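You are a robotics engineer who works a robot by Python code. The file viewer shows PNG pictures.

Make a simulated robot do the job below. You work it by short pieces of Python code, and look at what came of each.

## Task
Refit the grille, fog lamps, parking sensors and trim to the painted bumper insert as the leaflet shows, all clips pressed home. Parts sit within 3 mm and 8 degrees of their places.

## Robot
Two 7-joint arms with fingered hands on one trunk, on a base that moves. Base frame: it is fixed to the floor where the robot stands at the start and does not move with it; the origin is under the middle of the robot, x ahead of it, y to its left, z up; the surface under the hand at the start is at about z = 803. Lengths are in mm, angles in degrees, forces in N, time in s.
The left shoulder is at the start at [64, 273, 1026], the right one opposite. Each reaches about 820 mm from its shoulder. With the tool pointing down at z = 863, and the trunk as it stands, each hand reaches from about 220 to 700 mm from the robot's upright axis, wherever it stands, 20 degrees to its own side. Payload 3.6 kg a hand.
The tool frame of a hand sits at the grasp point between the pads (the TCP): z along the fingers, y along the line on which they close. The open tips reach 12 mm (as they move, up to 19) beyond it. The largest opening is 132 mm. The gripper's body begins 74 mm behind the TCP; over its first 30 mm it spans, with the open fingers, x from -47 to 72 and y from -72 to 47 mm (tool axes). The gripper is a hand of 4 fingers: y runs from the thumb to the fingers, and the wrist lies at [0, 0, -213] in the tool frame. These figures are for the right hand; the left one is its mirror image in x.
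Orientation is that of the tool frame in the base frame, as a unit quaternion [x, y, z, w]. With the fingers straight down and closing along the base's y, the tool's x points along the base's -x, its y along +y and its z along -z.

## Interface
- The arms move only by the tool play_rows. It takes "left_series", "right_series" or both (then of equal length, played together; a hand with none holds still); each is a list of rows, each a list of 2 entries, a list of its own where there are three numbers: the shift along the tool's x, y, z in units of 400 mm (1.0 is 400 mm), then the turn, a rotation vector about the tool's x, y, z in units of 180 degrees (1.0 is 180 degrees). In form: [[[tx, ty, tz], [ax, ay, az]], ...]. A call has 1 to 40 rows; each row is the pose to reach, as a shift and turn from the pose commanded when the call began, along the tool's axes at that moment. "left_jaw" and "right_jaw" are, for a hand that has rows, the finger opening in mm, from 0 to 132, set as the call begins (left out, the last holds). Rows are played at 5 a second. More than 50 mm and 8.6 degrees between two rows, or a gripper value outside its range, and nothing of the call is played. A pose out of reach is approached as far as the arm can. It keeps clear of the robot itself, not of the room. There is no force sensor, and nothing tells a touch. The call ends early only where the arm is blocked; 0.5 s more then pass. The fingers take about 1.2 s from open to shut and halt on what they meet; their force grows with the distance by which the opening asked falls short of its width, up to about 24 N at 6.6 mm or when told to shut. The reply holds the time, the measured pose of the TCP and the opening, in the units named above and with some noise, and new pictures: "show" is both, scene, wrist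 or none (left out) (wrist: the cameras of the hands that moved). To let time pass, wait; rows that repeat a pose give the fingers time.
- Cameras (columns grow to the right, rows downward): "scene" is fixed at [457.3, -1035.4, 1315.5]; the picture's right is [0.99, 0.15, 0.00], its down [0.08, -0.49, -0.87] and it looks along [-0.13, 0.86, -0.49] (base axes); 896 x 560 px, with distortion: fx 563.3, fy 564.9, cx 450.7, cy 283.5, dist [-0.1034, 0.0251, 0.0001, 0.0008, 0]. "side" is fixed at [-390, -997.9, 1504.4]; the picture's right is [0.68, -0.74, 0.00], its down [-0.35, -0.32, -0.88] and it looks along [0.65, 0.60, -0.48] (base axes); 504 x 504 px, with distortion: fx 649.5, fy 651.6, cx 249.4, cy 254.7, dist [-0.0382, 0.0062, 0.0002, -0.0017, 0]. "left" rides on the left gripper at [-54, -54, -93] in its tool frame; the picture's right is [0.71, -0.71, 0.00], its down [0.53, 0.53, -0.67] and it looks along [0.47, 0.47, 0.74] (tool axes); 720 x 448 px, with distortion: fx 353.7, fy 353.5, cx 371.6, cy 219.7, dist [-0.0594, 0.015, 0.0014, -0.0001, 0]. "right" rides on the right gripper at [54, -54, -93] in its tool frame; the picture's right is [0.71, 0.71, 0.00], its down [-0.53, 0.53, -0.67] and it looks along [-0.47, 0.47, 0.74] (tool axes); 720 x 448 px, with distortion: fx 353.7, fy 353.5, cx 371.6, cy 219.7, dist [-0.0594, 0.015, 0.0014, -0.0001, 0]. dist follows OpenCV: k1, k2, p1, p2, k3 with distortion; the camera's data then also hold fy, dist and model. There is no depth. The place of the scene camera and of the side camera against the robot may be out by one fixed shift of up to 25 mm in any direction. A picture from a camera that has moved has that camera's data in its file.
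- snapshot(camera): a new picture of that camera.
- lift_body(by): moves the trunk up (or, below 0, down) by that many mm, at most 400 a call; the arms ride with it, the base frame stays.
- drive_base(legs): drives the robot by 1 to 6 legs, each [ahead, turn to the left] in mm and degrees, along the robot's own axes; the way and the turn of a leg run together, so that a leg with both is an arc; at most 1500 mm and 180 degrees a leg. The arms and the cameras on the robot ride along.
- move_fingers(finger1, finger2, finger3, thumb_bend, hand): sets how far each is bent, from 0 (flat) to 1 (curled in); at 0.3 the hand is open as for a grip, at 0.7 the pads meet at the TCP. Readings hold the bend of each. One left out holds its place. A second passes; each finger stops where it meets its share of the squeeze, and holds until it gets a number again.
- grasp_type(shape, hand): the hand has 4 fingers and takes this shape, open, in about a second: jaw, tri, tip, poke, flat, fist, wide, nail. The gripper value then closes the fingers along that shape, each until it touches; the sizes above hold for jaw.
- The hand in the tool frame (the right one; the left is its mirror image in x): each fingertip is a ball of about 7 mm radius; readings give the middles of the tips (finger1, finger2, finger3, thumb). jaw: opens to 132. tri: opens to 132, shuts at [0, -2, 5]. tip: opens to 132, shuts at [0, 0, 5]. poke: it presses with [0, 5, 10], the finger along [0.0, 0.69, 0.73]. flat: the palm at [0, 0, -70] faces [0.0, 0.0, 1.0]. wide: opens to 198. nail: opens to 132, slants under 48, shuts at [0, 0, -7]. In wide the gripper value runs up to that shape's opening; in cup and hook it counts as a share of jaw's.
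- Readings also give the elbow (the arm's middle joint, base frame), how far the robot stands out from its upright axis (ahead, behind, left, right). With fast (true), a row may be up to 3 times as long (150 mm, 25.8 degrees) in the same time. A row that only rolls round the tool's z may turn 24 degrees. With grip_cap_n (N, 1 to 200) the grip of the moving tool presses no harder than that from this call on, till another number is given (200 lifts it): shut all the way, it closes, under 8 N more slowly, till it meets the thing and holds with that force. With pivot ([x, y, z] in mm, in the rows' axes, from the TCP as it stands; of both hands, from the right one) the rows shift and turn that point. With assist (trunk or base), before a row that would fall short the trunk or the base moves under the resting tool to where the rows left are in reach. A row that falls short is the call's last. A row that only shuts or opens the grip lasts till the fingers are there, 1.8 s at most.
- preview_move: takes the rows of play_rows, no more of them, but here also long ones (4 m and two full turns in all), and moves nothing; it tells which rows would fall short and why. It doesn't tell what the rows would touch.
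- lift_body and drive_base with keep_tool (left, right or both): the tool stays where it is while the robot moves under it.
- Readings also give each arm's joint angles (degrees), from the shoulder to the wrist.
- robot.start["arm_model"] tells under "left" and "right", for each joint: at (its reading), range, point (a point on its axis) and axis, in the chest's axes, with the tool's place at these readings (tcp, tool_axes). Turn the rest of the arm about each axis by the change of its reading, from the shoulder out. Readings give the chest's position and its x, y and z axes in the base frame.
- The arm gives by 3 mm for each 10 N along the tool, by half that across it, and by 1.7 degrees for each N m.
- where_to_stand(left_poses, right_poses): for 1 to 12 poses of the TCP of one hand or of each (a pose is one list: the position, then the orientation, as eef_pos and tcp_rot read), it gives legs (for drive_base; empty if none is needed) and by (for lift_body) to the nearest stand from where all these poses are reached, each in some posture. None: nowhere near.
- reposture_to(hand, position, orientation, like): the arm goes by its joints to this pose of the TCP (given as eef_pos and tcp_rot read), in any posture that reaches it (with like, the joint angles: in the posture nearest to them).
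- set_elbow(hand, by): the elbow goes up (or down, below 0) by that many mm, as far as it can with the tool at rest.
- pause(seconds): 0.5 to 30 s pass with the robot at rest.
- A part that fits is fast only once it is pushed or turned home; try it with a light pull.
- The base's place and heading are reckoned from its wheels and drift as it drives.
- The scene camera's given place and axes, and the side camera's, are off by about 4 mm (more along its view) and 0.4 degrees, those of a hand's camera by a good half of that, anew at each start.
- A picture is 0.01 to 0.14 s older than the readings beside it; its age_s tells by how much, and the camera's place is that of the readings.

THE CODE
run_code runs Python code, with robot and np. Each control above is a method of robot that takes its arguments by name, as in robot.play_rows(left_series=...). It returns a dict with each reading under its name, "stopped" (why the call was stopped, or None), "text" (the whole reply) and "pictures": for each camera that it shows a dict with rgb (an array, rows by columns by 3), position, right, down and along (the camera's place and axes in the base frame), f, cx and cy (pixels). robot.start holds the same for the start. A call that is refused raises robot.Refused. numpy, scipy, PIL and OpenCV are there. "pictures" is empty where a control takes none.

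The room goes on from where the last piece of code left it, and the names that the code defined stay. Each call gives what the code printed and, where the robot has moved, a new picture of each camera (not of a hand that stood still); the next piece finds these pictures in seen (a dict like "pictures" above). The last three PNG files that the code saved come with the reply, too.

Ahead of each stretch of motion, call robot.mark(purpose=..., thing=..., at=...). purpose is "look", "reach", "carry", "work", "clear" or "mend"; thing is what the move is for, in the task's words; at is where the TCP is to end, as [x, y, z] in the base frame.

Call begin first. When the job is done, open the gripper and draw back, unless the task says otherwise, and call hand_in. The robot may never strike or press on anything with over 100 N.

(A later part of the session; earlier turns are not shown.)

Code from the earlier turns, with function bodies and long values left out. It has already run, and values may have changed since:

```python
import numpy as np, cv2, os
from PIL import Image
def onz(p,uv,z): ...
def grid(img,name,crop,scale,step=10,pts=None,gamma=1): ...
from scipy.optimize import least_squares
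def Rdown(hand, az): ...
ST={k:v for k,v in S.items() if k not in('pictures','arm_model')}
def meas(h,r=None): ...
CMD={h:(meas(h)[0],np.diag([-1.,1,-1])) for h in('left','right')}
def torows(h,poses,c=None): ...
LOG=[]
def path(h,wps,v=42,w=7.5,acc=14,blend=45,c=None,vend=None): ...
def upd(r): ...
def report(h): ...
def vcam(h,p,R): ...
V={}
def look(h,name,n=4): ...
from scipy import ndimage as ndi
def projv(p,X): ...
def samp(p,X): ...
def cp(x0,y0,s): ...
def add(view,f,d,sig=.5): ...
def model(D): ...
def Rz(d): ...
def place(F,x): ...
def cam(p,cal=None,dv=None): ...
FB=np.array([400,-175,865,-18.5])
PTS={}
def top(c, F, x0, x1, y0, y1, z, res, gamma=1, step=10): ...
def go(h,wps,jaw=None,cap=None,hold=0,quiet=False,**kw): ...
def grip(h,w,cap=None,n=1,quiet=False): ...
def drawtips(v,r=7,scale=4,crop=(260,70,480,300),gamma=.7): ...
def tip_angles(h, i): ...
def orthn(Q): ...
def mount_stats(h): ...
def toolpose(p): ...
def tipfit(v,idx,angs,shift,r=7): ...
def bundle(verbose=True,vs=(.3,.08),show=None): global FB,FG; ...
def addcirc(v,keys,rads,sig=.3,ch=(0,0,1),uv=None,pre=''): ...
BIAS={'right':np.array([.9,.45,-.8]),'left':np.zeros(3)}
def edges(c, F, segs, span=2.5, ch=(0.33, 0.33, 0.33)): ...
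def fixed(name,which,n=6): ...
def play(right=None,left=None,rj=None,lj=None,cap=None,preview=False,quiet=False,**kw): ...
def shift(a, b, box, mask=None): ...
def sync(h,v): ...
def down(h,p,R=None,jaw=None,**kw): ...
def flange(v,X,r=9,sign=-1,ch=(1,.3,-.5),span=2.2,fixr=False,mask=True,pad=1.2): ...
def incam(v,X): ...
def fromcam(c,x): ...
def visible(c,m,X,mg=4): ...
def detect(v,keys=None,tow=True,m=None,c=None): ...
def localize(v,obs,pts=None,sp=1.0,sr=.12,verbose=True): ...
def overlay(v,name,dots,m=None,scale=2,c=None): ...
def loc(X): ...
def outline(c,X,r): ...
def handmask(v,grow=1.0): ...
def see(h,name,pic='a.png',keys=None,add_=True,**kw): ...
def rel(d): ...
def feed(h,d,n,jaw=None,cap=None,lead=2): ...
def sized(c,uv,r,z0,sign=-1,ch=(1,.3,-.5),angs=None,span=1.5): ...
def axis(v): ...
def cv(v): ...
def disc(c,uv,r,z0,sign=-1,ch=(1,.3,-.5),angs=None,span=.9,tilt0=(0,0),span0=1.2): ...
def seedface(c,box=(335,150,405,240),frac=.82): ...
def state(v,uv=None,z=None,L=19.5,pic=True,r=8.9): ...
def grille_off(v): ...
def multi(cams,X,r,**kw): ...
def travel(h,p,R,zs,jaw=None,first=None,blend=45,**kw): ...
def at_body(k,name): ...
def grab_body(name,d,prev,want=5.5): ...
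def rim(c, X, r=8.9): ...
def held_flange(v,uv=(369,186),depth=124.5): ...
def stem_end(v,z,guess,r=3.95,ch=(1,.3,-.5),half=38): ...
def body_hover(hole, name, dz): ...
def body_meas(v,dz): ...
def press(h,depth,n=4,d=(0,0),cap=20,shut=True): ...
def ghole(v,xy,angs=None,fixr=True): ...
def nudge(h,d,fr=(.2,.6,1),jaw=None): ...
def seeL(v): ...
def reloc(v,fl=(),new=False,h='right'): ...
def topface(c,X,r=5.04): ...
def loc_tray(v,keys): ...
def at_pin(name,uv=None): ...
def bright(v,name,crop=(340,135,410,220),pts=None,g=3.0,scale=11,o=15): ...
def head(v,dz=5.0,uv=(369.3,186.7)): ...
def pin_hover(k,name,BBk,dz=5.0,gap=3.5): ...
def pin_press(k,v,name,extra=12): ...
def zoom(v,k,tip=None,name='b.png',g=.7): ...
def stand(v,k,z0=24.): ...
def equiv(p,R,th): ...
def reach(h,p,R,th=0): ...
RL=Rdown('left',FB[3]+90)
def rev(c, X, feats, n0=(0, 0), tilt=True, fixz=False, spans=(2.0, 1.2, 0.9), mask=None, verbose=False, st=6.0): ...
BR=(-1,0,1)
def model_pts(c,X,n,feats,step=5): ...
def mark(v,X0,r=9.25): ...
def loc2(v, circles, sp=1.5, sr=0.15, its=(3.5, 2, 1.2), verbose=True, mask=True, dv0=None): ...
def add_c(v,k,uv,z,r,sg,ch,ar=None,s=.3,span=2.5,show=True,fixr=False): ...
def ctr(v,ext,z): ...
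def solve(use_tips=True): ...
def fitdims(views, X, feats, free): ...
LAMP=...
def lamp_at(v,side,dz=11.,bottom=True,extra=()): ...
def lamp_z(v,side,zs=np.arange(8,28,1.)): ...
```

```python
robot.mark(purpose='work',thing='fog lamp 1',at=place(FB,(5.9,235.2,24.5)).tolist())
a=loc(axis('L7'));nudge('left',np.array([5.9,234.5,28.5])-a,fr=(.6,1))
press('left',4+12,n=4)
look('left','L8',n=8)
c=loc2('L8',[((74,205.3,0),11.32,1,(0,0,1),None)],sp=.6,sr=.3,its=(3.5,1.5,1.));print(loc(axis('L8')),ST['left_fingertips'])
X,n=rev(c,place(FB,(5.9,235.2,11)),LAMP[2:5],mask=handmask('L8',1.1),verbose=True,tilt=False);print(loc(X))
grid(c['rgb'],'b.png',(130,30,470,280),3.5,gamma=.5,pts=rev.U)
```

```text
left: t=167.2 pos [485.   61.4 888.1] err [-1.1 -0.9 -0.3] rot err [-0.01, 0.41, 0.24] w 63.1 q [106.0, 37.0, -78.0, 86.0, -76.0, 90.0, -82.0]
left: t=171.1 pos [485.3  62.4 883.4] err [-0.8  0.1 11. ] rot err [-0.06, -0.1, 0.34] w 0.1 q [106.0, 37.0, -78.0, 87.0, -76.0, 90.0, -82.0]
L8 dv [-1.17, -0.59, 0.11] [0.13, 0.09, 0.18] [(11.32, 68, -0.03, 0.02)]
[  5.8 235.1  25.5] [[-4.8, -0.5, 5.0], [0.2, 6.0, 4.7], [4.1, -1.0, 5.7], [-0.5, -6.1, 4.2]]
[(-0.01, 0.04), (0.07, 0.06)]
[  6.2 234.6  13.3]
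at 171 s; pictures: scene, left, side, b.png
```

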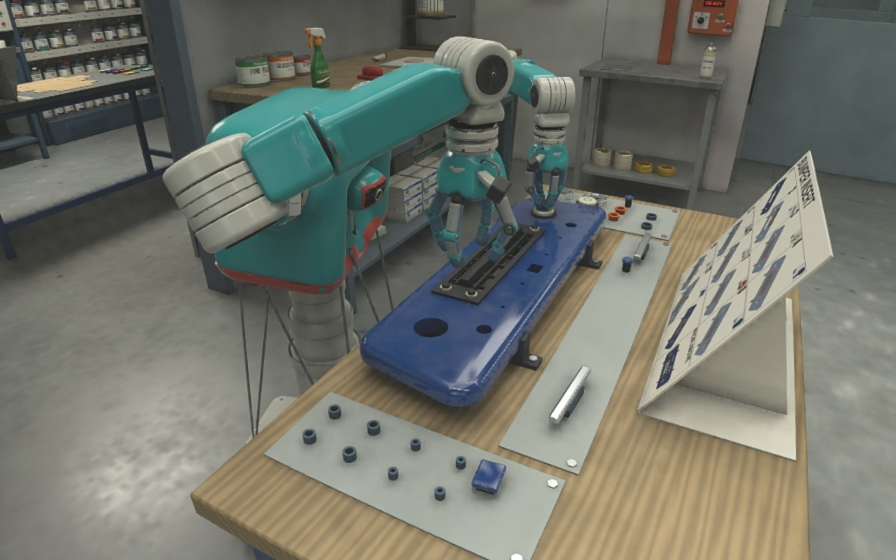

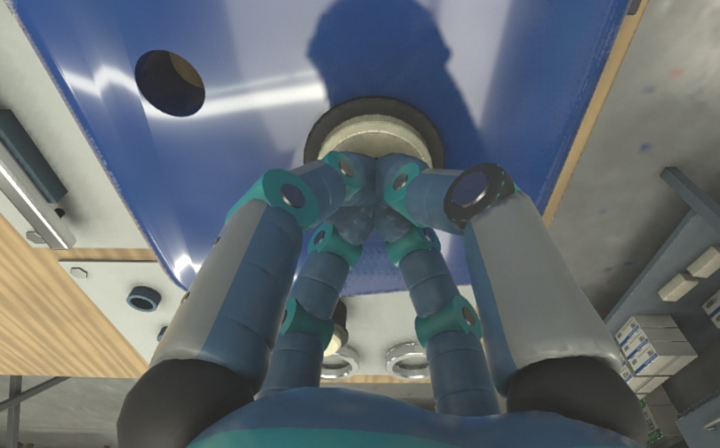

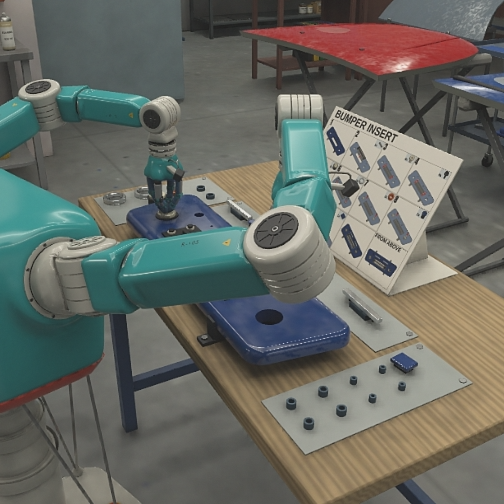

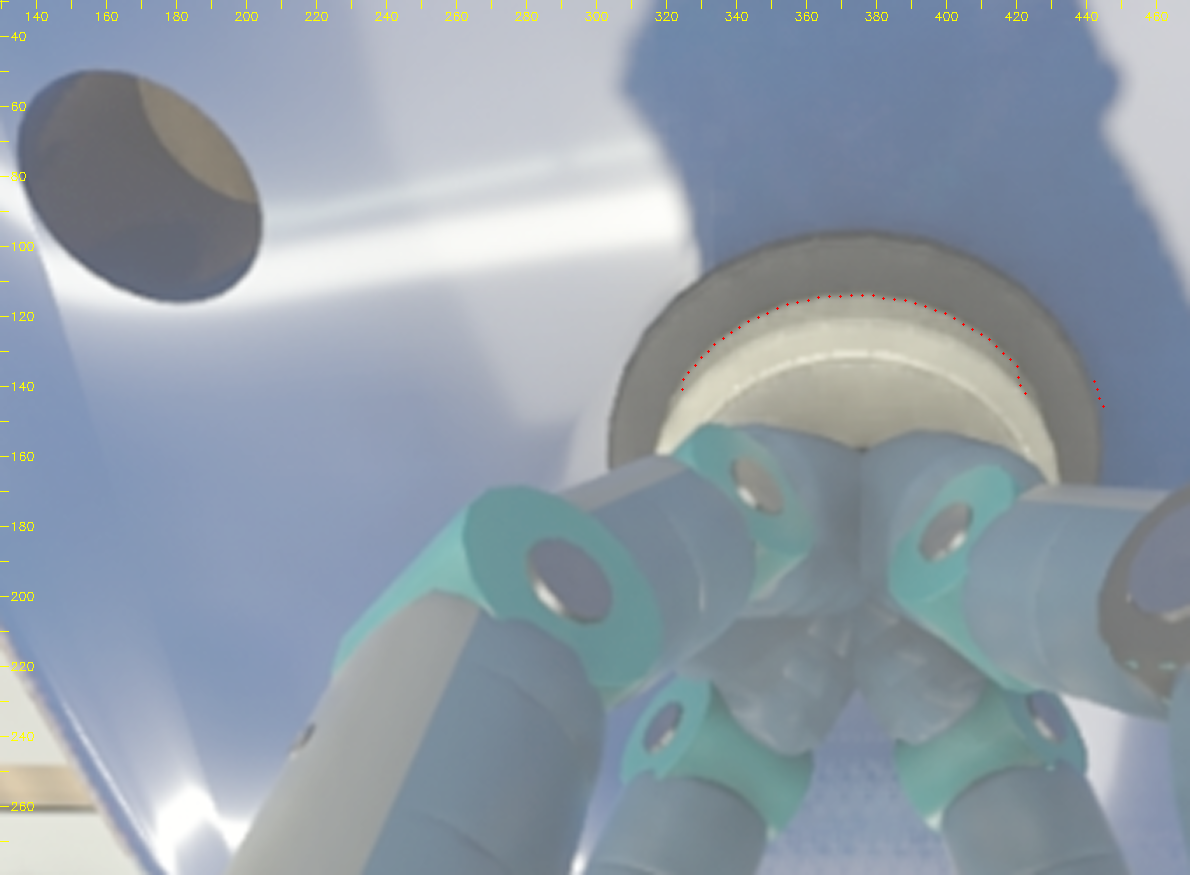

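```python
for v in('L7','L8'):
    c=cv(v);X=place(FB,(5.9,235.2,0));rs=np.linspace(17,32,151);a=np.radians(FB[3]-90+np.arange(-25,26,2.))
    I=samp(c,X+rs[:,None,None]*np.c_[np.cos(a),np.sin(a),0*a][None]).mean(1)
    cp=loc(c['position']);D=235.2-cp[1];Hh=cp[2]
    g=I.mean(1);dg=np.gradient(ndi.gaussian_filter1d(g,1));db=np.gradient(ndi.gaussian_filter1d(I[:,2]-I[:,0],1))
    print(v,'D',D,'H',Hh)
    r_sil=rs[db[60:].argmax()+60];r_lens=rs[dg[:60].argmin()]
    zf=lambda rr,r:Hh*(1-(D-r)/(D-rr))
    print(' silhouette at z0-radius',r_sil,'-> z of r26.5 edge',zf(r_sil,26.5),'lens base',r_lens,'z',zf(r_lens,20.9))
    print(np.c_[rs,g,I[:,2]-I[:,0]][65:105:2].round(1).tolist())
ims=[grid(V[v]['rgb'],'a.png',cr,9,gamma=.45) for v,cr in(('L7',(330,100,420,150)),('L6',(330,105,420,155)),('L3',(330,120,420,170)))]
Image.fromarray(np.vstack(ims)).save('a.png')
c=cv('q6');grid(c['rgb'],'b.png',(0,255,110,330),10,gamma=.45,pts=np.r_[outline(c,PTS['lampF']-[0,0,8.7],26.5),outline(c,PTS['lampF']-[0,0,10.7],26.5)])
```

```text
L7 D 75.02005685711936 H 106.21910539613486
 silhouette at z0-radius 25.9 -> z of r26.5 edge 1.2974631406283428 lens base 19.0 z 3.602572213866077
[[23.5, 64.4, -4.1], [23.7, 64.7, -4.0], [23.9, 64.4, -3.8], [24.1, 63.2, -3.4], [24.3, 61.6, -3.0], [24.5, 60.4, -2.5], [24.7, 58.1, -2.0], [24.9, 54.2, -1.4], [25.1, 50.2, -0.4], [25.3, 47.4, 1.3], [25.5, 47.0, 4.3], [25.7, 48.2, 8.5], [25.9, 51.2, 13.7], [26.1, 54.7, 19.2], [26.3, 57.4, 24.0], [26.5, 58.7, 27.7], [26.7, 59.6, 30.4], [26.9, 60.4, 32.2], [27.1, 61.4, 33.7], [27.3, 62.5, 34.9]]
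L8 D 73.1680678894343 H 115.0946908692589
 silhouette at z0-radius 25.9 -> z of r26.5 edge 1.4609612282669924 lens base 19.1 z 3.83165982532085
[[23.5, 61.2, -3.7], [23.7, 61.2, -3.7], [23.9, 60.9, -3.5], [24.1, 60.1, -3.2], [24.3, 59.8, -2.8], [24.5, 59.6, -2.5], [24.7, 58.0, -2.0], [24.9, 54.6, -1.2], [25.1, 50.4, 0.1], [25.3, 47.7, 2.7], [25.5, 47.3, 6.4], [25.7, 49.6, 11.6], [25.9, 53.3, 17.5], [26.1, 57.0, 23.4], [26.3, 59.8, 28.4], [26.5, 61.3, 32.0], [26.7, 62.0, 34.4], [26.9, 62.7, 35.9], [27.1, 63.5, 37.0], [27.3, 64.3, 38.0]]
at 171 s; pictures: a.png, b.png
```

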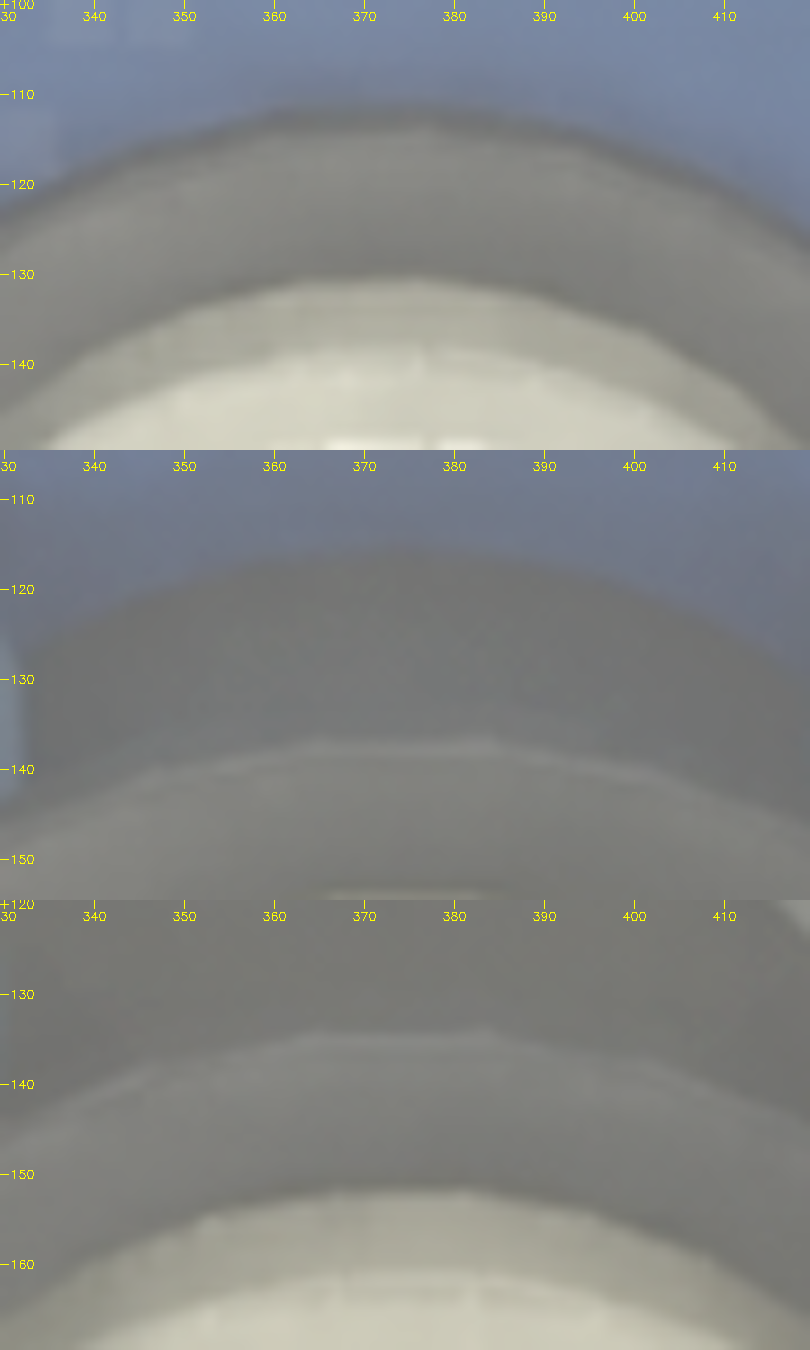

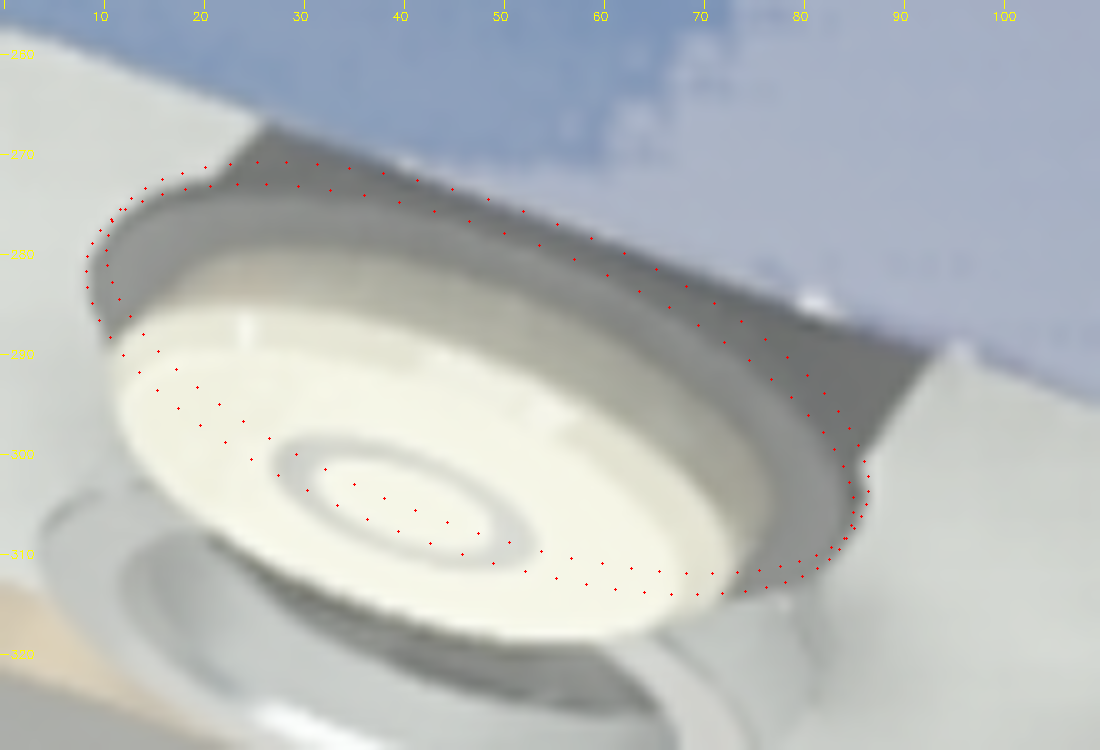

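```python
def equiv(p,R,B):
    Q=Rz(-B[2]);o=np.array([-0.9,3.6,0]);return o+Q@(np.array(p)-o-[B[0],B[1],0]),Q@R
def reach(h,p,R,B,zs=912):
    p,R=equiv(p,R,B);c=CMD[h]
    ps=path(h,[(np.r_[c[0][:2],zs],c[1]),(np.r_[p[:2],zs],R),(p,R)],v=47)
    r=robot.preview_move(**{h+'_series':torows(h,ps)});t=r['text']
    return True if 'every row is in reach' in t else t[t.find('(row'):][:75]
PTS['ringF']=np.r_[onz(cv('L4'),(328,357),815.7)];print(PTS['ringF'],loc(PTS['ringF']),loc(PTS['ringN']))
tg={'fogR':place(FB,(5.9,-235.2,12)),'sensR':place(FB,(74,-205.3,5)),'fogL':place(FB,(5.9,235.2,12)),'sensL':place(FB,(74,205.3,5)),'ringN':PTS['ringN'],'ringF':PTS['ringF'],'or1':PTS['or1']+[0,0,3],'or2':PTS['or2']+[0,0,3],'s1':PTS['s1']+[0,0,4],'s2':PTS['s2']+[0,0,4]}
for B in((0,0,-38),(0,0,-41),(0,0,-44),(0,0,-47)):
    print(B,{k:reach('left',p,RL,B) for k,p in tg.items()})
```

```text
[606.3 288.2 815.7] [ 48.  487.4 -43. ] [-36.5 500.  -43. ]
(0, 0, -38) {'fogR': True, 'sensR': True, 'fogL': True, 'sensL': True, 'ringN': True, 'ringF': True, 'or1': True, 'or2': True, 's1': True, 's2': True}
(0, 0, -41) {'fogR': True, 'sensR': True, 'fogL': True, 'sensL': True, 'ringN': True, 'ringF': True, 'or1': True, 'or2': True, 's1': True, 's2': True}
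(0, 0, -44) {'fogR': True, 'sensR': True, 'fogL': True, 'sensL': True, 'ringN': '(row 15: joint 2 at its end (1 is at the shoulder); short by 8.0 mm and 1.0', 'ringF': True, 'or1': True, 'or2': True, 's1': True, 's2': True}
(0, 0, -47) {'fogR': True, 'sensR': True, 'fogL': True, 'sensL': True, 'ringN': '(row 14: joint 2 at its end (1 is at the shoulder); short by 11.0 mm and 1.', 'ringF': True, 'or1': True, 'or2': True, 's1': True, 's2': True}
at 171 s; pictures: scene, side
```

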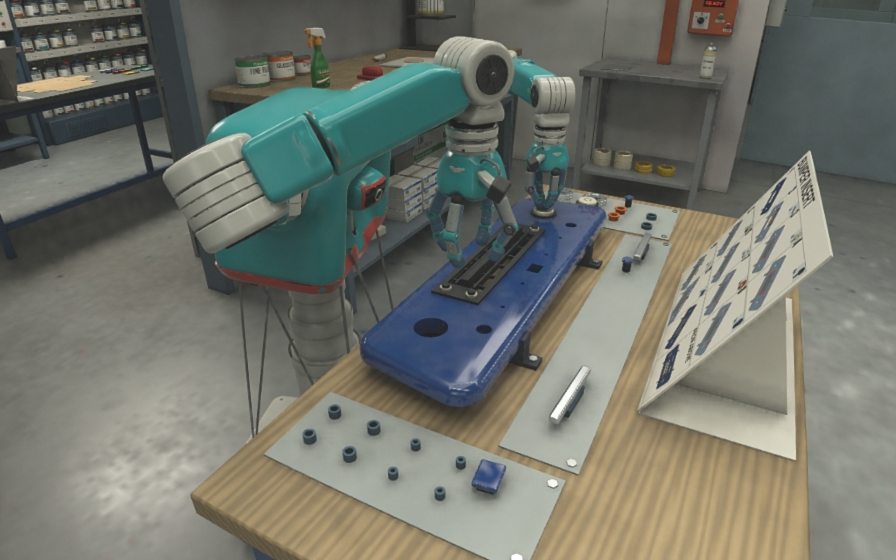

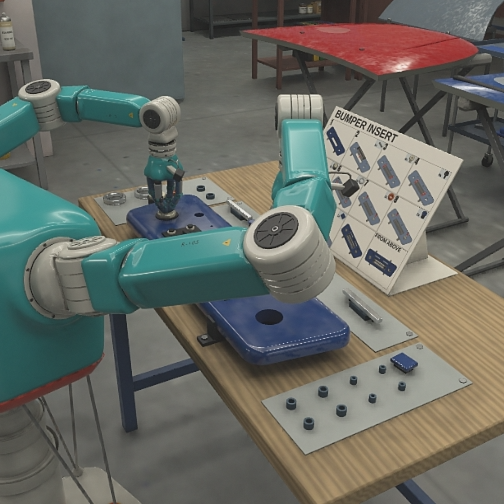

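```python
BIAS['left']=np.array([-1.3,-.6,-1.4])
p=PTS['lampF']+[0,0,-5.3]
robot.mark(purpose='reach',thing='fog lamp 2',at=p.tolist())
travel('left',p-BIAS['left'],RL,905,jaw=74,first=(20,),blend=35,v=40)
look('left','M1',n=10);c=cam('M1')
X,n=rev(c,PTS['lampF'],LAMP,mask=handmask('M1'),verbose=True);print(X,X-toolpose('M1')[0],projv(c,X),np.degrees(n[:2]))
grid(c['rgb'],'a.png',(220,50,530,300),4,pts=rev.U,gamma=.6)
```

```text
left: t=173.8 pos [588.1 220.8 830.5] err [-0.4 -0.9 -2.1] rot err [-0.1, 0.06, 0.08] w 73.6 q [95.0, 48.0, -79.0, 70.0, -82.0, 88.0, -111.0]
[(-0.06, 0.03), (0.09, 0.03), (-0.01, 0.05), (0.03, 0.03), (0.0, 0.03), (0.0, 0.02)]
[587.8 220.  837.3] [-0.7 -1.7  5.7] [[375.6 209.9]] [-0.  -0.1]
at 174 s; pictures: scene, left, side, a.png
```

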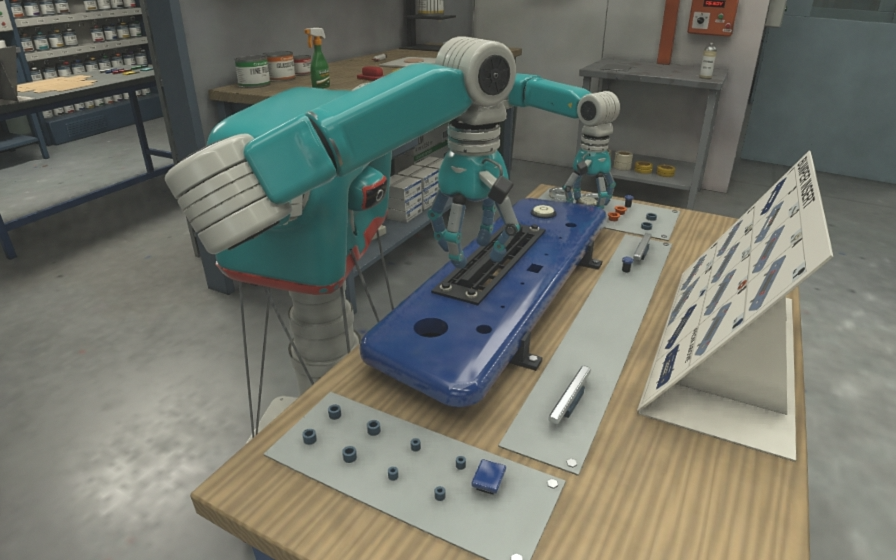

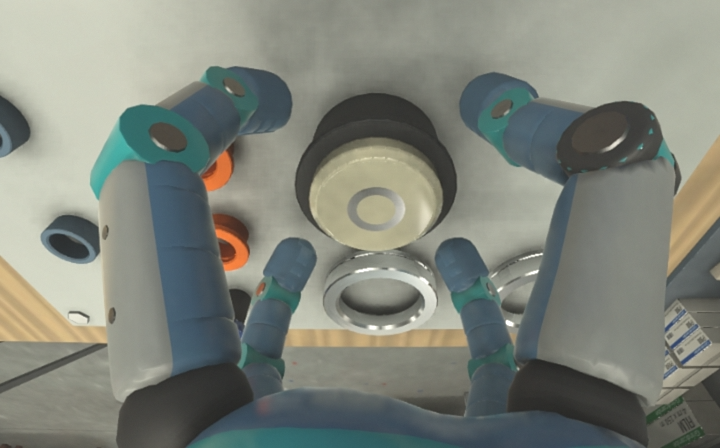

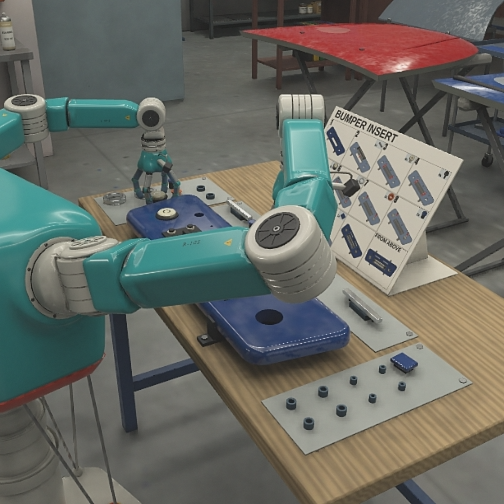

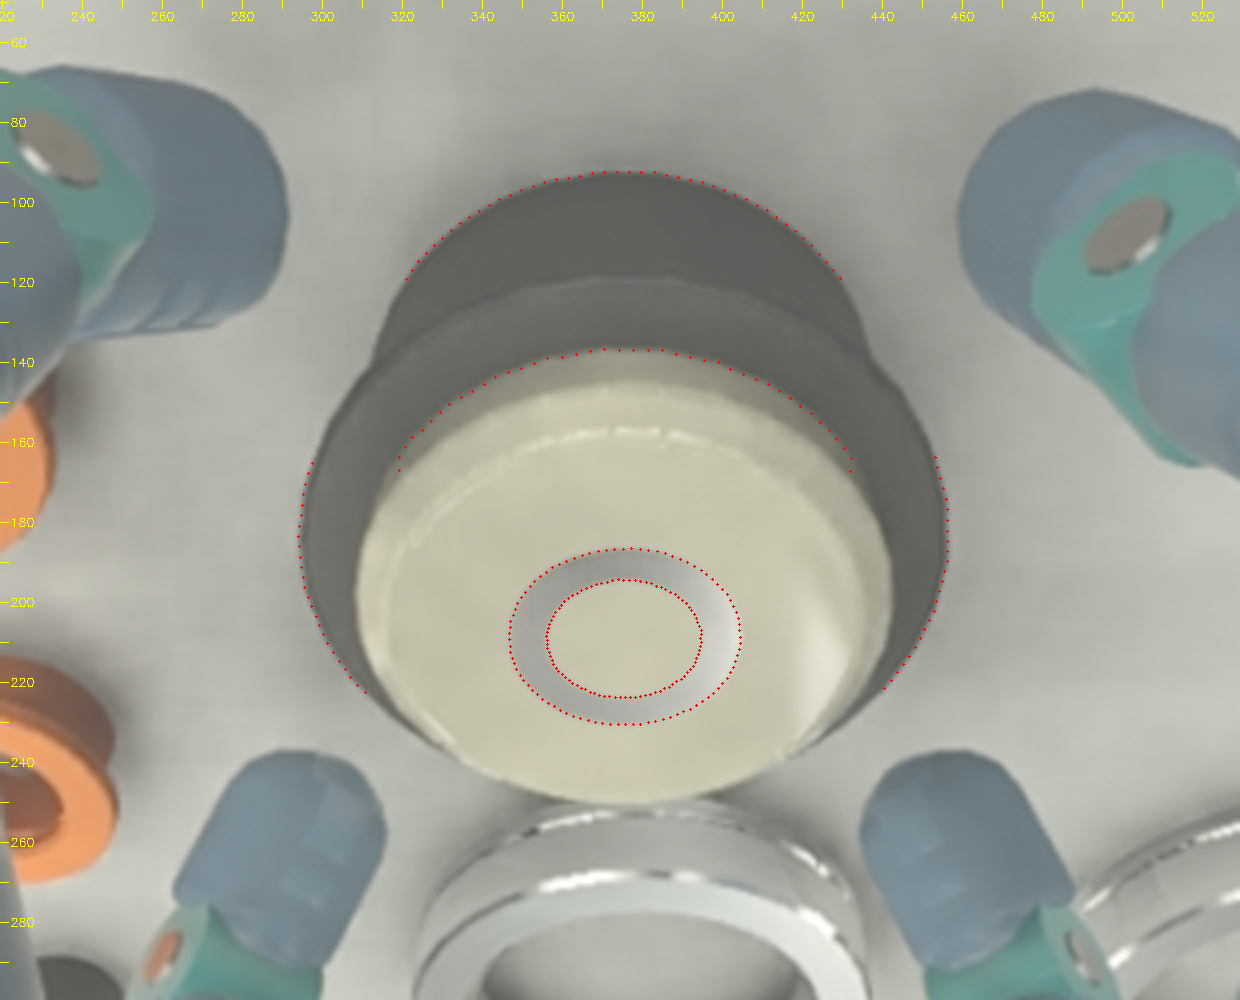

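```python
grip('left',0,cap=4)
look('left','M2',n=8);c=cam('M2');print(ST['left_fingertips'])
X,n=rev(c,toolpose('M2')[0]+[.3,1,9.8],LAMP,mask=handmask('M2'),verbose=True,spans=(3,2,1.2,.9));d=X-toolpose('M2')[0];print(d,projv(c,X),np.degrees(n[:2]))
grid(c['rgb'],'a.png',(220,50,530,300),4,pts=rev.U,gamma=.6)
if 8<d[2]<12 and np.degrees(np.hypot(*n[:2]))<3:
    c0=CMD['left'];p=np.r_[c0[0][:2]+[-25,-30],935]
    robot.mark(purpose='carry',thing='fog lamp 2',at=place(FB,(5.9,-235.2,30)).tolist())
    pre=[(c0[0]+[0,0,dz],c0[1]) for dz in(4,14,30)]
    play(left=pre+path('left',[(np.r_[c0[0][:2],905],RL),(p,RL)],c=pre[-1],blend=25,v=30))
    look('left','M3',n=8);print(ST['left_fingertips'],ST['robot x, y, heading'],ST['stands out'])
```

```text
left: t=175.3 pos [588.1 220.9 830.4] err [-0.4 -0.8 -2.2] rot err [-0.1, 0.06, 0.08] w 48.0 q [95.0, 48.0, -79.0, 70.0, -82.0, 88.0, -111.0]
[[-30.2, -0.2, 4.6], [-0.3, 30.2, 5.1], [29.7, 0.2, 4.8], [-0.4, -28.9, 5.2]]
[(-0.04, 0.04), (0.07, 0.03), (0.0, 0.05), (0.01, 0.02), (-0.02, 0.03), (-0.01, 0.03)]
[0.9 1.1 7.4] [[373.5 221.2]] [-1.6  1.4]
at 175 s; pictures: scene, left, side, a.png
```

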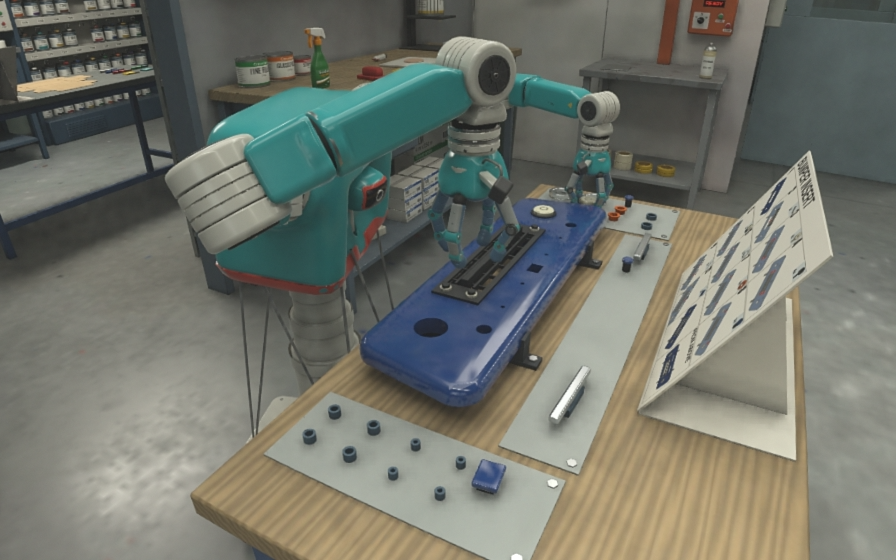

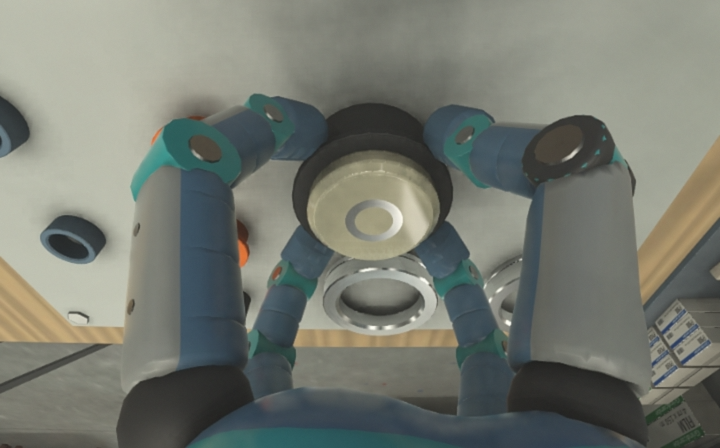

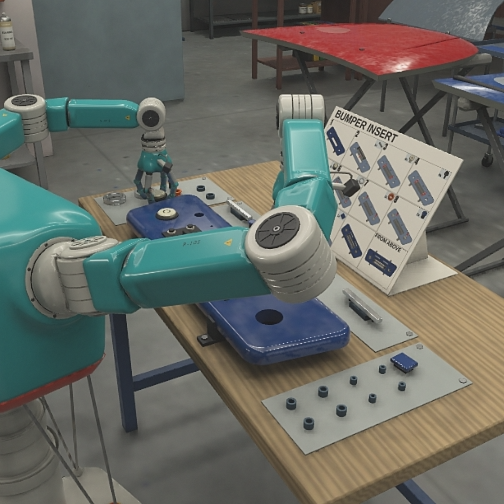

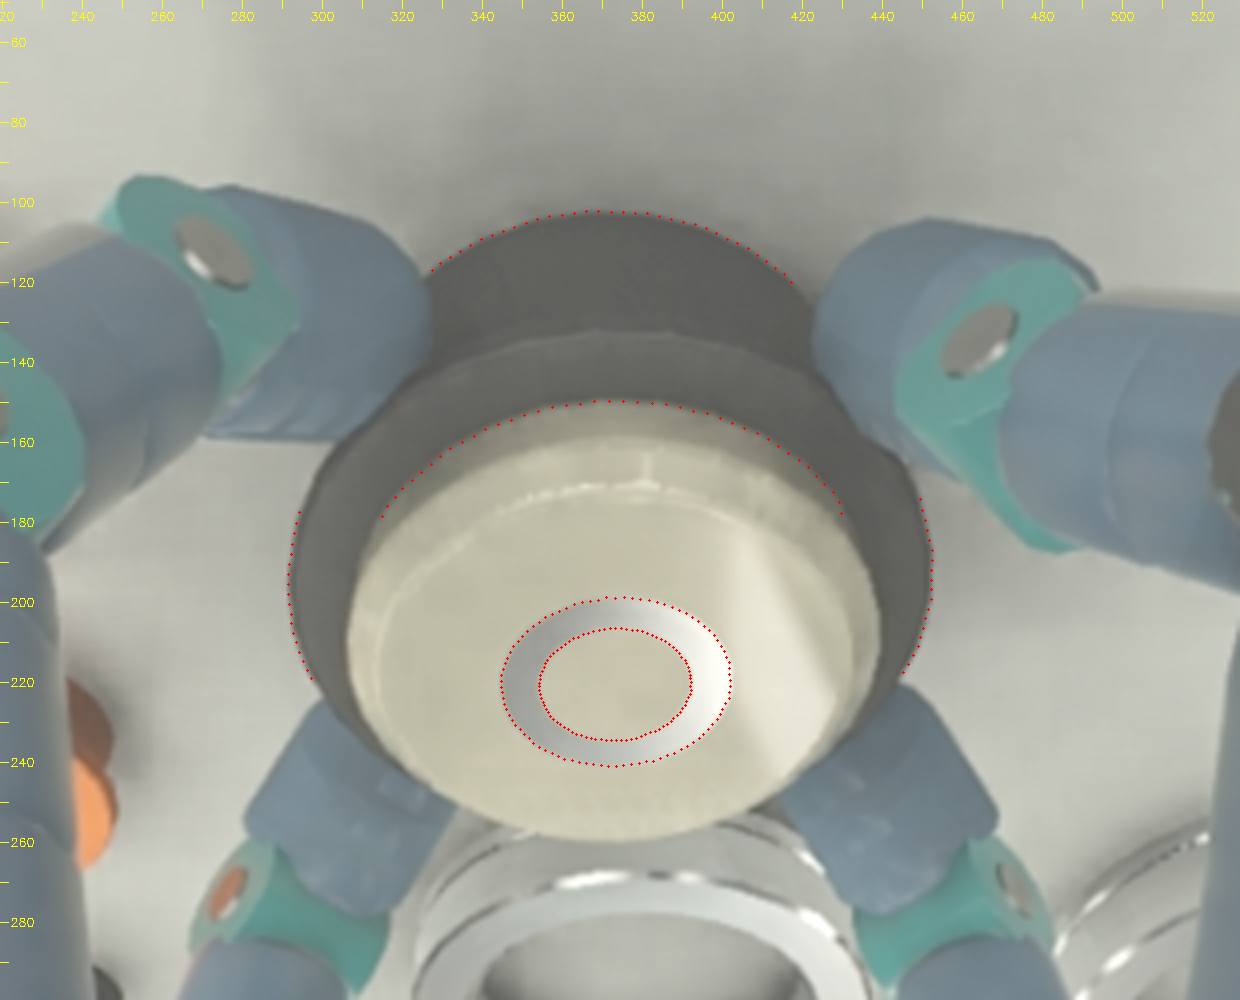

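```python
c0=CMD['left'];p=np.r_[c0[0][:2]+[-30,-35],935]
robot.mark(purpose='carry',thing='fog lamp 2',at=place(FB,(5.9,-235.2,32)).tolist())
pre=[(c0[0]+[0,0,dz],c0[1]) for dz in(4,14,30)]
play(left=pre+path('left',[(np.r_[c0[0][:2],905],RL),(p,RL)],c=pre[-1],blend=25,v=30))
look('left','M3',n=8);print(ST['left_fingertips'],ST['robot x, y, heading'],ST['stands out'])
c=cam('M3');X,n=rev(c,toolpose('M3')[0]+[.3,1,8.8],LAMP,mask=handmask('M3'),verbose=True,spans=(3,2,1.2,.9));d=X-toolpose('M3')[0];print(d,np.degrees(n[:2]))
def turn(th):
    b0=np.array(ST['robot x, y, heading']);m0={h:meas(h) for h in CMD}
    r=robot.drive_base(legs=[[0,th]]);upd(r);LOG.append(r);b1=np.array(r['robot x, y, heading']);print(r['stopped'],b0,b1,r['t'])
    Q=Rz(b1[2]-b0[2])
    for h in CMD:
        CMD[h]=(np.r_[b1[:2],0]+Q@(CMD[h][0]-np.r_[b0[:2],0]),Q@CMD[h][1]);report(h)
    return r
if 5<d[2]<12:
    r=turn(-40);print([l for l in r['text'].split('\n') if 'fingertips' not in l])
```

```text
left: t=177.6 pos [557.7 186.6 934. ] err [-0.8 -0.1 -1. ] rot err [0.0, 0.0, 0.08] w 46.4 q [105.0, 48.0, -75.0, 74.0, -77.0, 98.0, -105.0]
[[-29.5, 0.2, 4.8], [-0.3, 30.2, 5.1], [27.8, 0.4, 6.2], [0.1, -28.2, 4.9]] [-0.9, 3.6, -0.1] [617.0, 257.0, 450.0, 626.0]
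[(-0.06, 0.02), (0.1, 0.03), (0.0, 0.05), (0.0, 0.03), (-0.0, 0.04), (-0.01, 0.03)]
[1.4 1.6 9.6] [ 0.8 -0. ]
None [-0.9  3.6 -0.1] [ 20.7  27.  -40. ] 180.2
left: t=180.2 pos [ 565.1 -188.6  934.5] err [-2.2  2.8 -0.5] rot err [0.09, 0.07, -0.23] w 46.3 q [105.0, 48.0, -75.0, 74.0, -76.0, 98.0, -105.0]
right: t=180.2 pos [  64.6 -521.3  992.4] err [-3.5  4.4  2.4] rot err [-0.05, -0.25, -0.13] w 50.9 q [94.0, 95.0, -59.0, 110.0, -65.0, 106.0, 61.0]
['t: 180.2', 'left_eef_pos: [565.1, -188.6, 934.5]', 'left_tcp_rot: [0.788, 0.616, 0.0, -0.001]', 'left_width: 46.3', 'left_shape: jaw', 'left_bend: [0.57, 0.56, 0.57, 0.56]', 'left_joint angles: [104.6, 48.0, -74.6, 73.7, -76.5, 98.2, -104.7]', 'left_elbow: [533.3, 94.0, 1098.9]', 'right_eef_pos: [64.6, -521.3, 992.4]', 'right_tcp_rot: [-0.269, 0.963, -0.001, 0.002]', 'right_width: 50.9', 'right_shape: jaw', 'right_bend: [0.55, 0.55, 0.55, 0.54]', 'right_joint angles: [94.3, 94.8, -58.6, 110.2, -65.4, 106.3, 61.2]', 'right_elbow: [-209.4, -504.0, 1116.5]', 'trunk travel left (down, up): [-275.0, 401.0]', 'robot x, y, heading: [20.7, 27.0, -40.0]', 'stands out: [616.0, 261.0, 449.0, 627.0]', 'chest position: [39.1, 11.3, 997.3]', 'chest axes: [[0.76, -0.6394, -0.1162], [0.6438, 0.7652, 0.0003], [0.0887, -0.075, 0.9932]]']
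at 180 s; pictures: scene, right, left, side
```

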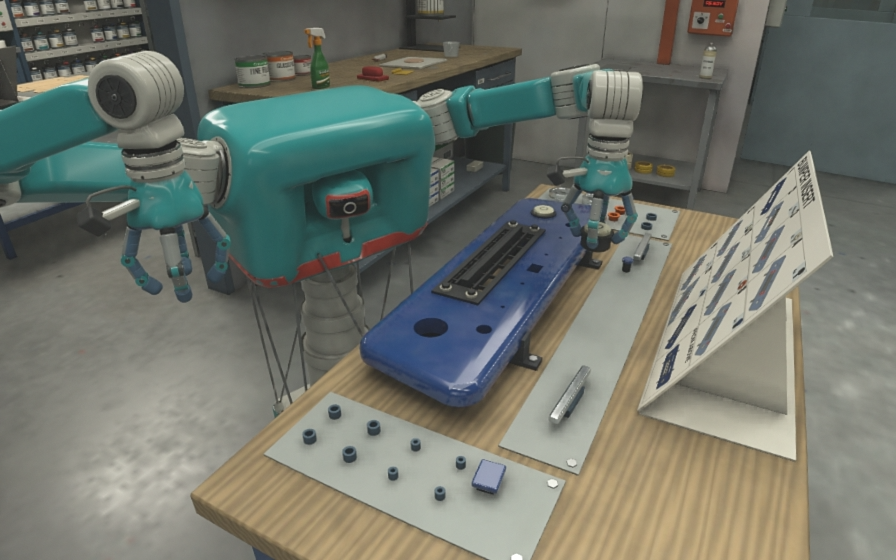

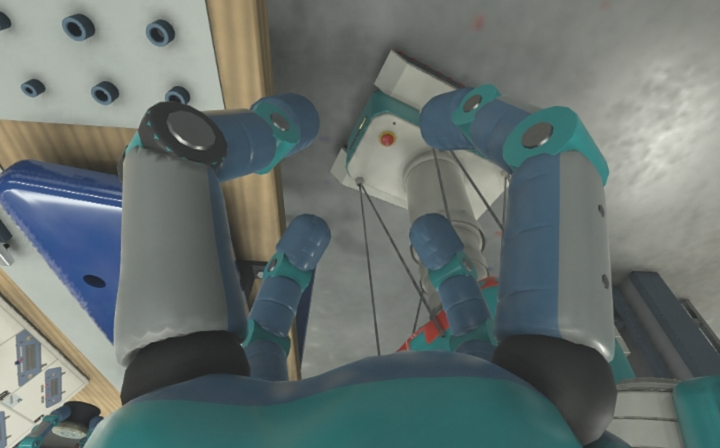

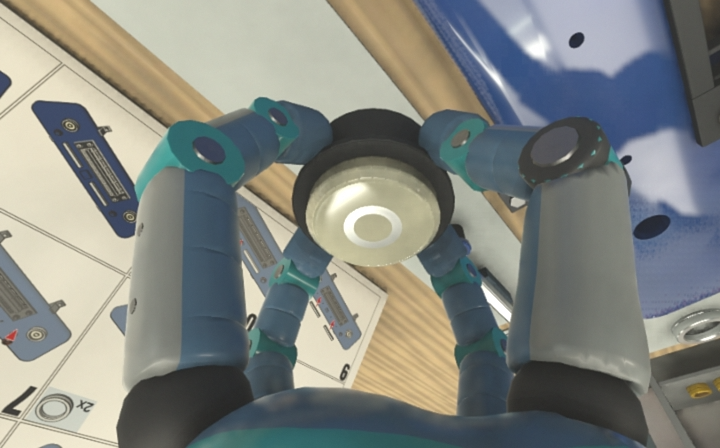

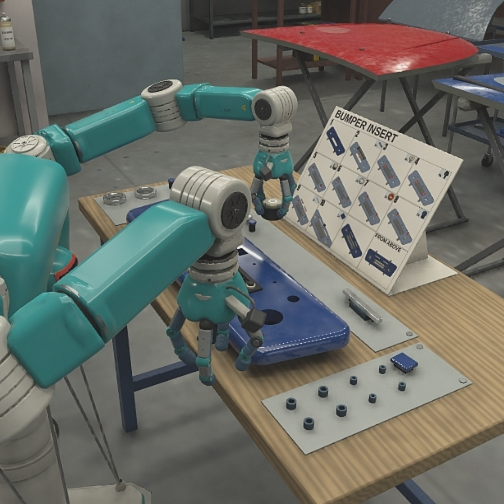

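```python
look('left','M4',n=10);look('right','Rq',n=10)
WORLD0=dict(FB=FB.copy(),PTS={k:v.copy() for k,v in PTS.items()})
print([(k,np.round(projv(cam('M4'),place(FB,X))[0],1)) for k,X in(('t1',(74.05,58,0)),('t2',(74.05,138.3,0)),('s',(74,205.3,0)))])
print([(k,np.round(projv(cam('Rq'),np.r_[PTS[k][:2],810.7])[0],1)) for k in('b1','b2','b3','b4','p1','p2')],projv(cam('Rq'),place(FB,(74,-205.3,0))))
ims=[];DO=[]
o=add_c('M4','t1',(576.5,39.5),FB[2],3.1,1,(0,0,1));DO.append((o[0],place(FB,(74.05,58,0)),o[2]))
o=add_c('M4','s',(652,226.5),FB[2],11.3,1,(0,0,1));DO.append((o[0],place(FB,(74,205.3,0)),o[2]))
o=add_c('Rq','s',(94,281),FB[2],11.2,1,(0,0,1));DO.append((o[0],place(FB,(74,-205.3,0)),o[2]))
Image.fromarray(np.hstack(ims)).save('a.png')
def drift(DO,pr=(8,8,.6)):
    o=np.array([20.7,27,0]);vs=sorted({d[0] for d in DO})
    def f(x): return np.r_[np.concatenate([(projv(cam(v,dv=x[3+6*vs.index(v):9+6*vs.index(v)]),o+np.r_[x[:2],0]+Rz(x[2])@(X-o))[0]-uv)/.3 for v,X,uv in DO]),x[:3]/pr,x[3:]/np.tile([.6,.6,.6,.1,.1,.1],len(vs))]
    s=least_squares(f,np.zeros(3+6*len(vs)));print('drift',np.round(s.x[:3],2).tolist(),np.round(np.sqrt(np.diag(np.linalg.inv(s.jac.T@s.jac)))[:3],2).tolist(),'res',np.round(s.fun[:2*len(DO)]*.3,1),np.round(s.x[3:],2).tolist());return s.x[:3]
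x=drift(DO)
def setworld(x,o=np.array([20.7,27,0])):
    global FB
    T=lambda X:o+np.r_[x[:2],0]+Rz(x[2])@(X-o)
    FB=np.r_[T(WORLD0['FB'][:3]),WORLD0['FB'][3]+x[2]]
    for k,v in WORLD0['PTS'].items(): PTS[k]=T(v)
setworld(x);print(FB)
RL=Rdown('left',FB[3]+90)
def reach(h,p,R,zs=925):
    c=CMD[h];ps=path(h,[(np.r_[c[0][:2],max(zs,c[0][2]+1)],c[1]),(np.r_[p[:2],zs],R),(p,R)],v=47)
    t=robot.preview_move(**{h+'_series':torows(h,ps)})['text']
    return True if 'every row is in reach' in t else t[t.find('(row'):][:200]
for k,p in(('fogR',place(FB,(5.9,-235.2,10))),('fogR+5',place(FB,(5.9,-240,10))),('fogR+10',place(FB,(5.9,-245,10))),('sensR',place(FB,(74,-205.3,3))),('sensR+8',place(FB,(74,-213.3,3))),('ringN',PTS['ringN'])): print(k,reach('left',p,RL))
```

```text
[('t1', array([577.1,  40.7])), ('t2', array([625.7, 159.4])), ('s', array([651.6, 225.8]))]
[('b1', array([172.4, 101.1])), ('b2', array([154. ,  36.3])), ('b3', array([99.7, 96.6])), ('b4', array([72.1, 30.8])), ('p1', array([27.3, 92.1])), ('p2', array([-11.,  25.]))] [[ 93.  282.7]]
M4 t1 [576.1  39.9] [ 492.3 -127.2  858.7] 3.3 0.02 90
M4 s [651.2 227.1] [540.6  13.8 858.7] 11.35 0.06 90
Rq s [ 94.1 281. ] [ 403.7 -378.   858.7] 11.05 0.06 90
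drift [0.17, -0.18, -0.16] [0.8, 1.08, 0.12] res [ 0.1  0.1 -0.1 -0.2 -0.1  0.1] [0.15, -0.66, 0.44, 0.11, -0.07, -0.05, -0.24, 0.27, -0.25, -0.06, -0.08, -0.03]
[ 403.1 -158.8  858.7  -19. ]
fogR (row 8: the arm would meet the robot's body; short by 22.0 mm and 3.0 degrees; no clear posture reaches the last pose from here; it does with the base 100.0 mm ahead and 0.0 to the left; it does with 
fogR+5 (row 8: the arm would meet the robot's body; short by 27.0 mm and 4.0 degrees; no clear posture reaches the last pose from here; it does with the base 100.0 mm ahead and 0.0 to the left; it does with 
fogR+10 (row 8: the arm would meet the robot's body; short by 34.0 mm and 5.0 degrees; no clear posture reaches the last pose from here; it does with the base 100.0 mm ahead and 0.0 to the left; it does with 
sensR (row 8: the arm would meet the robot's body; short by 12.0 mm and 2.0 degrees; no clear posture reaches the last pose from here; it does with the base 100.0 mm ahead and 0.0 to the left; it does with 
sensR+8 (row 8: the arm would meet the robot's body; short by 28.0 mm and 3.0 degrees; no clear posture reaches the last pose from here; it does with the base 100.0 mm ahead and 0.0 to the left; it does with 
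ringN True
at 180 s; pictures: scene, side, a.png
```

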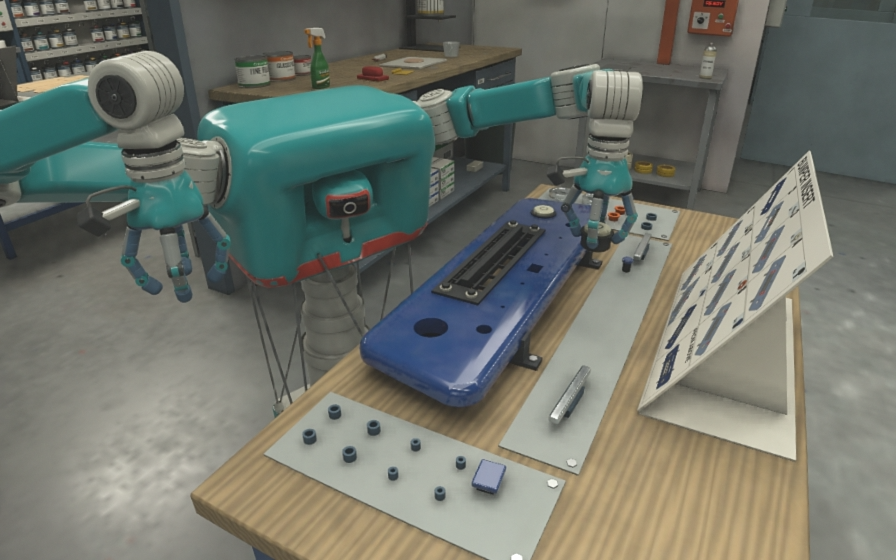

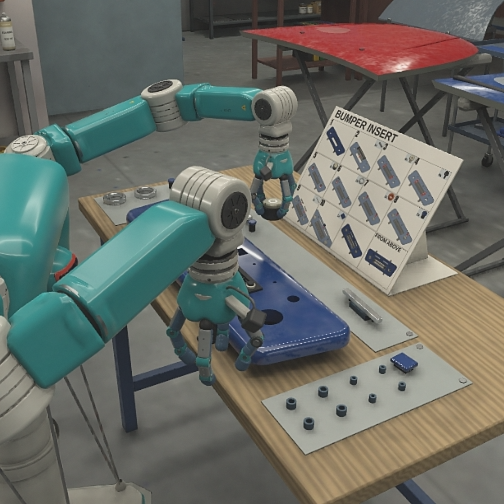

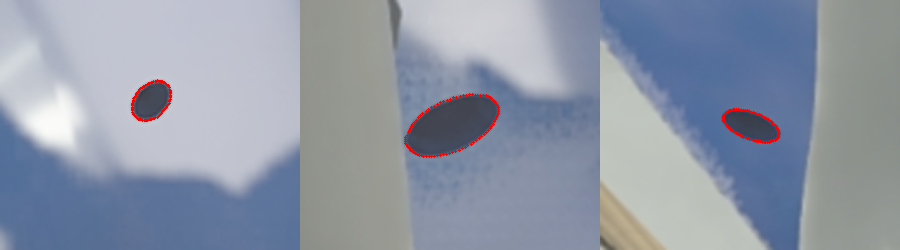

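```python
def rf(p,B):   # robot-frame position for a stand B=(x,y,heading)
    return (Rz(-B[2])@(np.array(p)-[B[0],B[1],0]))
B0=np.array([20.7,27,-40.])
def leg(B,a,t):
    hd=B[2]+t/2;d=Rz(hd)@[a,0,0]+Rz(B[2])@((np.eye(3)-Rz(t))@[43,0,0]);return np.array([B[0]+d[0],B[1]+d[1],B[2]+t])
def reachB(h,p,R,B,via=None):
    e=lambda p:np.r_[B0[:2],0]+Rz(B0[2])@rf(p,B);Q=Rz(B0[2]-B[2]);c=CMD[h];p=e(p);R=Q@R
    wp=([(e(via),R)] if via is not None else [])+[(np.r_[p[:2],915],R),(p,R)]
    ps=path(h,wp,v=60 if via is None else 90,w=12,acc=30)
    t=robot.preview_move(**{h+'_series':torows(h,ps)})['text']
    return 'ok' if 'every row is in reach' in t else t[t.find('(row'):].split(':',1)[1].replace('the arm would meet the ','').replace('at its end (1 is at the shoulder)','')[:38]
for a,t in((0,-4),(0,-6),(30,-3),(30,-5),(60,0),(60,-3),(-30,-8),(-30,-10)):
    B=leg(B0,a,t);print((a,t),B,rf(place(FB,(5.9,-235.2,0)),B)[:2],rf(PTS['ringN'],B)[:2])
    print('   ',{k:reachB('left',p,RL,B) for k,p in(('fogR',place(FB,(5.9,-235.2,10))),('fogR+10',place(FB,(5.9,-245,10))),('sensR+10',place(FB,(74,-215.3,3))),('ringN',PTS['ringN']),('ringN+10',PTS['ringN']+[-5,9,0]))})
```

```text
(0, -4) [ 22.7  29.2 -44. ] [509.  -81.7] [159.9 566.7]
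    {'fogR': 'ok', 'fogR+10': " robot's body; short by 12.0 mm and 1.", 'sensR+10': 'ok', 'ringN': ' joint 2 ; short by 14.0 mm and 1.0 de', 'ringN+10': ' joint 2 ; short by 25.0 mm and 2.0 de'}
(0, -6) [ 23.8  30.3 -46. ] [511.6 -65.4] [140.1 570.5]
    {'fogR': 'ok', 'fogR+10': 'ok', 'sensR+10': 'ok', 'ringN': ' joint 2 ; short by 35.0 mm and 3.0 de', 'ringN+10': ' joint 2 ; short by 46.0 mm and 3.0 de'}
(30, -3) [ 44.7   8.8 -43. ] [477.5 -90.6] [139.8 563.8]
    {'fogR': 'ok', 'fogR+10': 'ok', 'sensR+10': 'ok', 'ringN': ' joint 2 ; short by 35.0 mm and 2.0 de', 'ringN+10': ' joint 2 ; short by 46.0 mm and 3.0 de'}
(30, -5) [ 45.4   9.5 -45. ] [480.4 -74.8] [120.  567.4]
    {'fogR': 'ok', 'fogR+10': 'ok', 'sensR+10': 'ok', 'ringN': ' joint 2 ; short by 55.0 mm and 4.0 de', 'ringN+10': ' joint 2 ; short by 5.0 mm and 0.0 deg'}
(60, 0) [ 66.7 -11.6 -40. ] [ 442.2 -114. ] [139.2 557.2]
    {'fogR': 'ok', 'fogR+10': " robot's body; short by 12.0 mm and 0.", 'sensR+10': 'ok', 'ringN': ' joint 2 ; short by 36.0 mm and 3.0 de', 'ringN+10': ' joint 2 ; short by 46.0 mm and 3.0 de'}
(60, -3) [ 67.1 -11.1 -43. ] [447.5 -91.4] [109.8 563. ]
    {'fogR': 'ok', 'fogR+10': 'ok', 'sensR+10': 'ok', 'ringN': ' joint 2 ; short by 5.0 mm and 0.0 deg', 'ringN+10': ' joint 2 ; short by 30.0 mm and 2.0 de'}
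(-30, -8) [  3.3  52.2 -48. ] [543.5 -46.9] [150.  575.6]
    {'fogR': 'ok', 'fogR+10': 'ok', 'sensR+10': 'ok', 'ringN': ' joint 2 ; short by 25.0 mm and 2.0 de', 'ringN+10': ' joint 2 ; short by 35.0 mm and 2.0 de'}
(-30, -10) [  4.8  53.5 -50. ] [544.9 -29.9] [129.9 578.5]
    {'fogR': 'ok', 'fogR+10': 'ok', 'sensR+10': 'ok', 'ringN': ' joint 2 ; short by 46.0 mm and 4.0 de', 'ringN+10': ' joint 2 ; short by 57.0 mm and 5.0 de'}
at 180 s; pictures: scene, side
```

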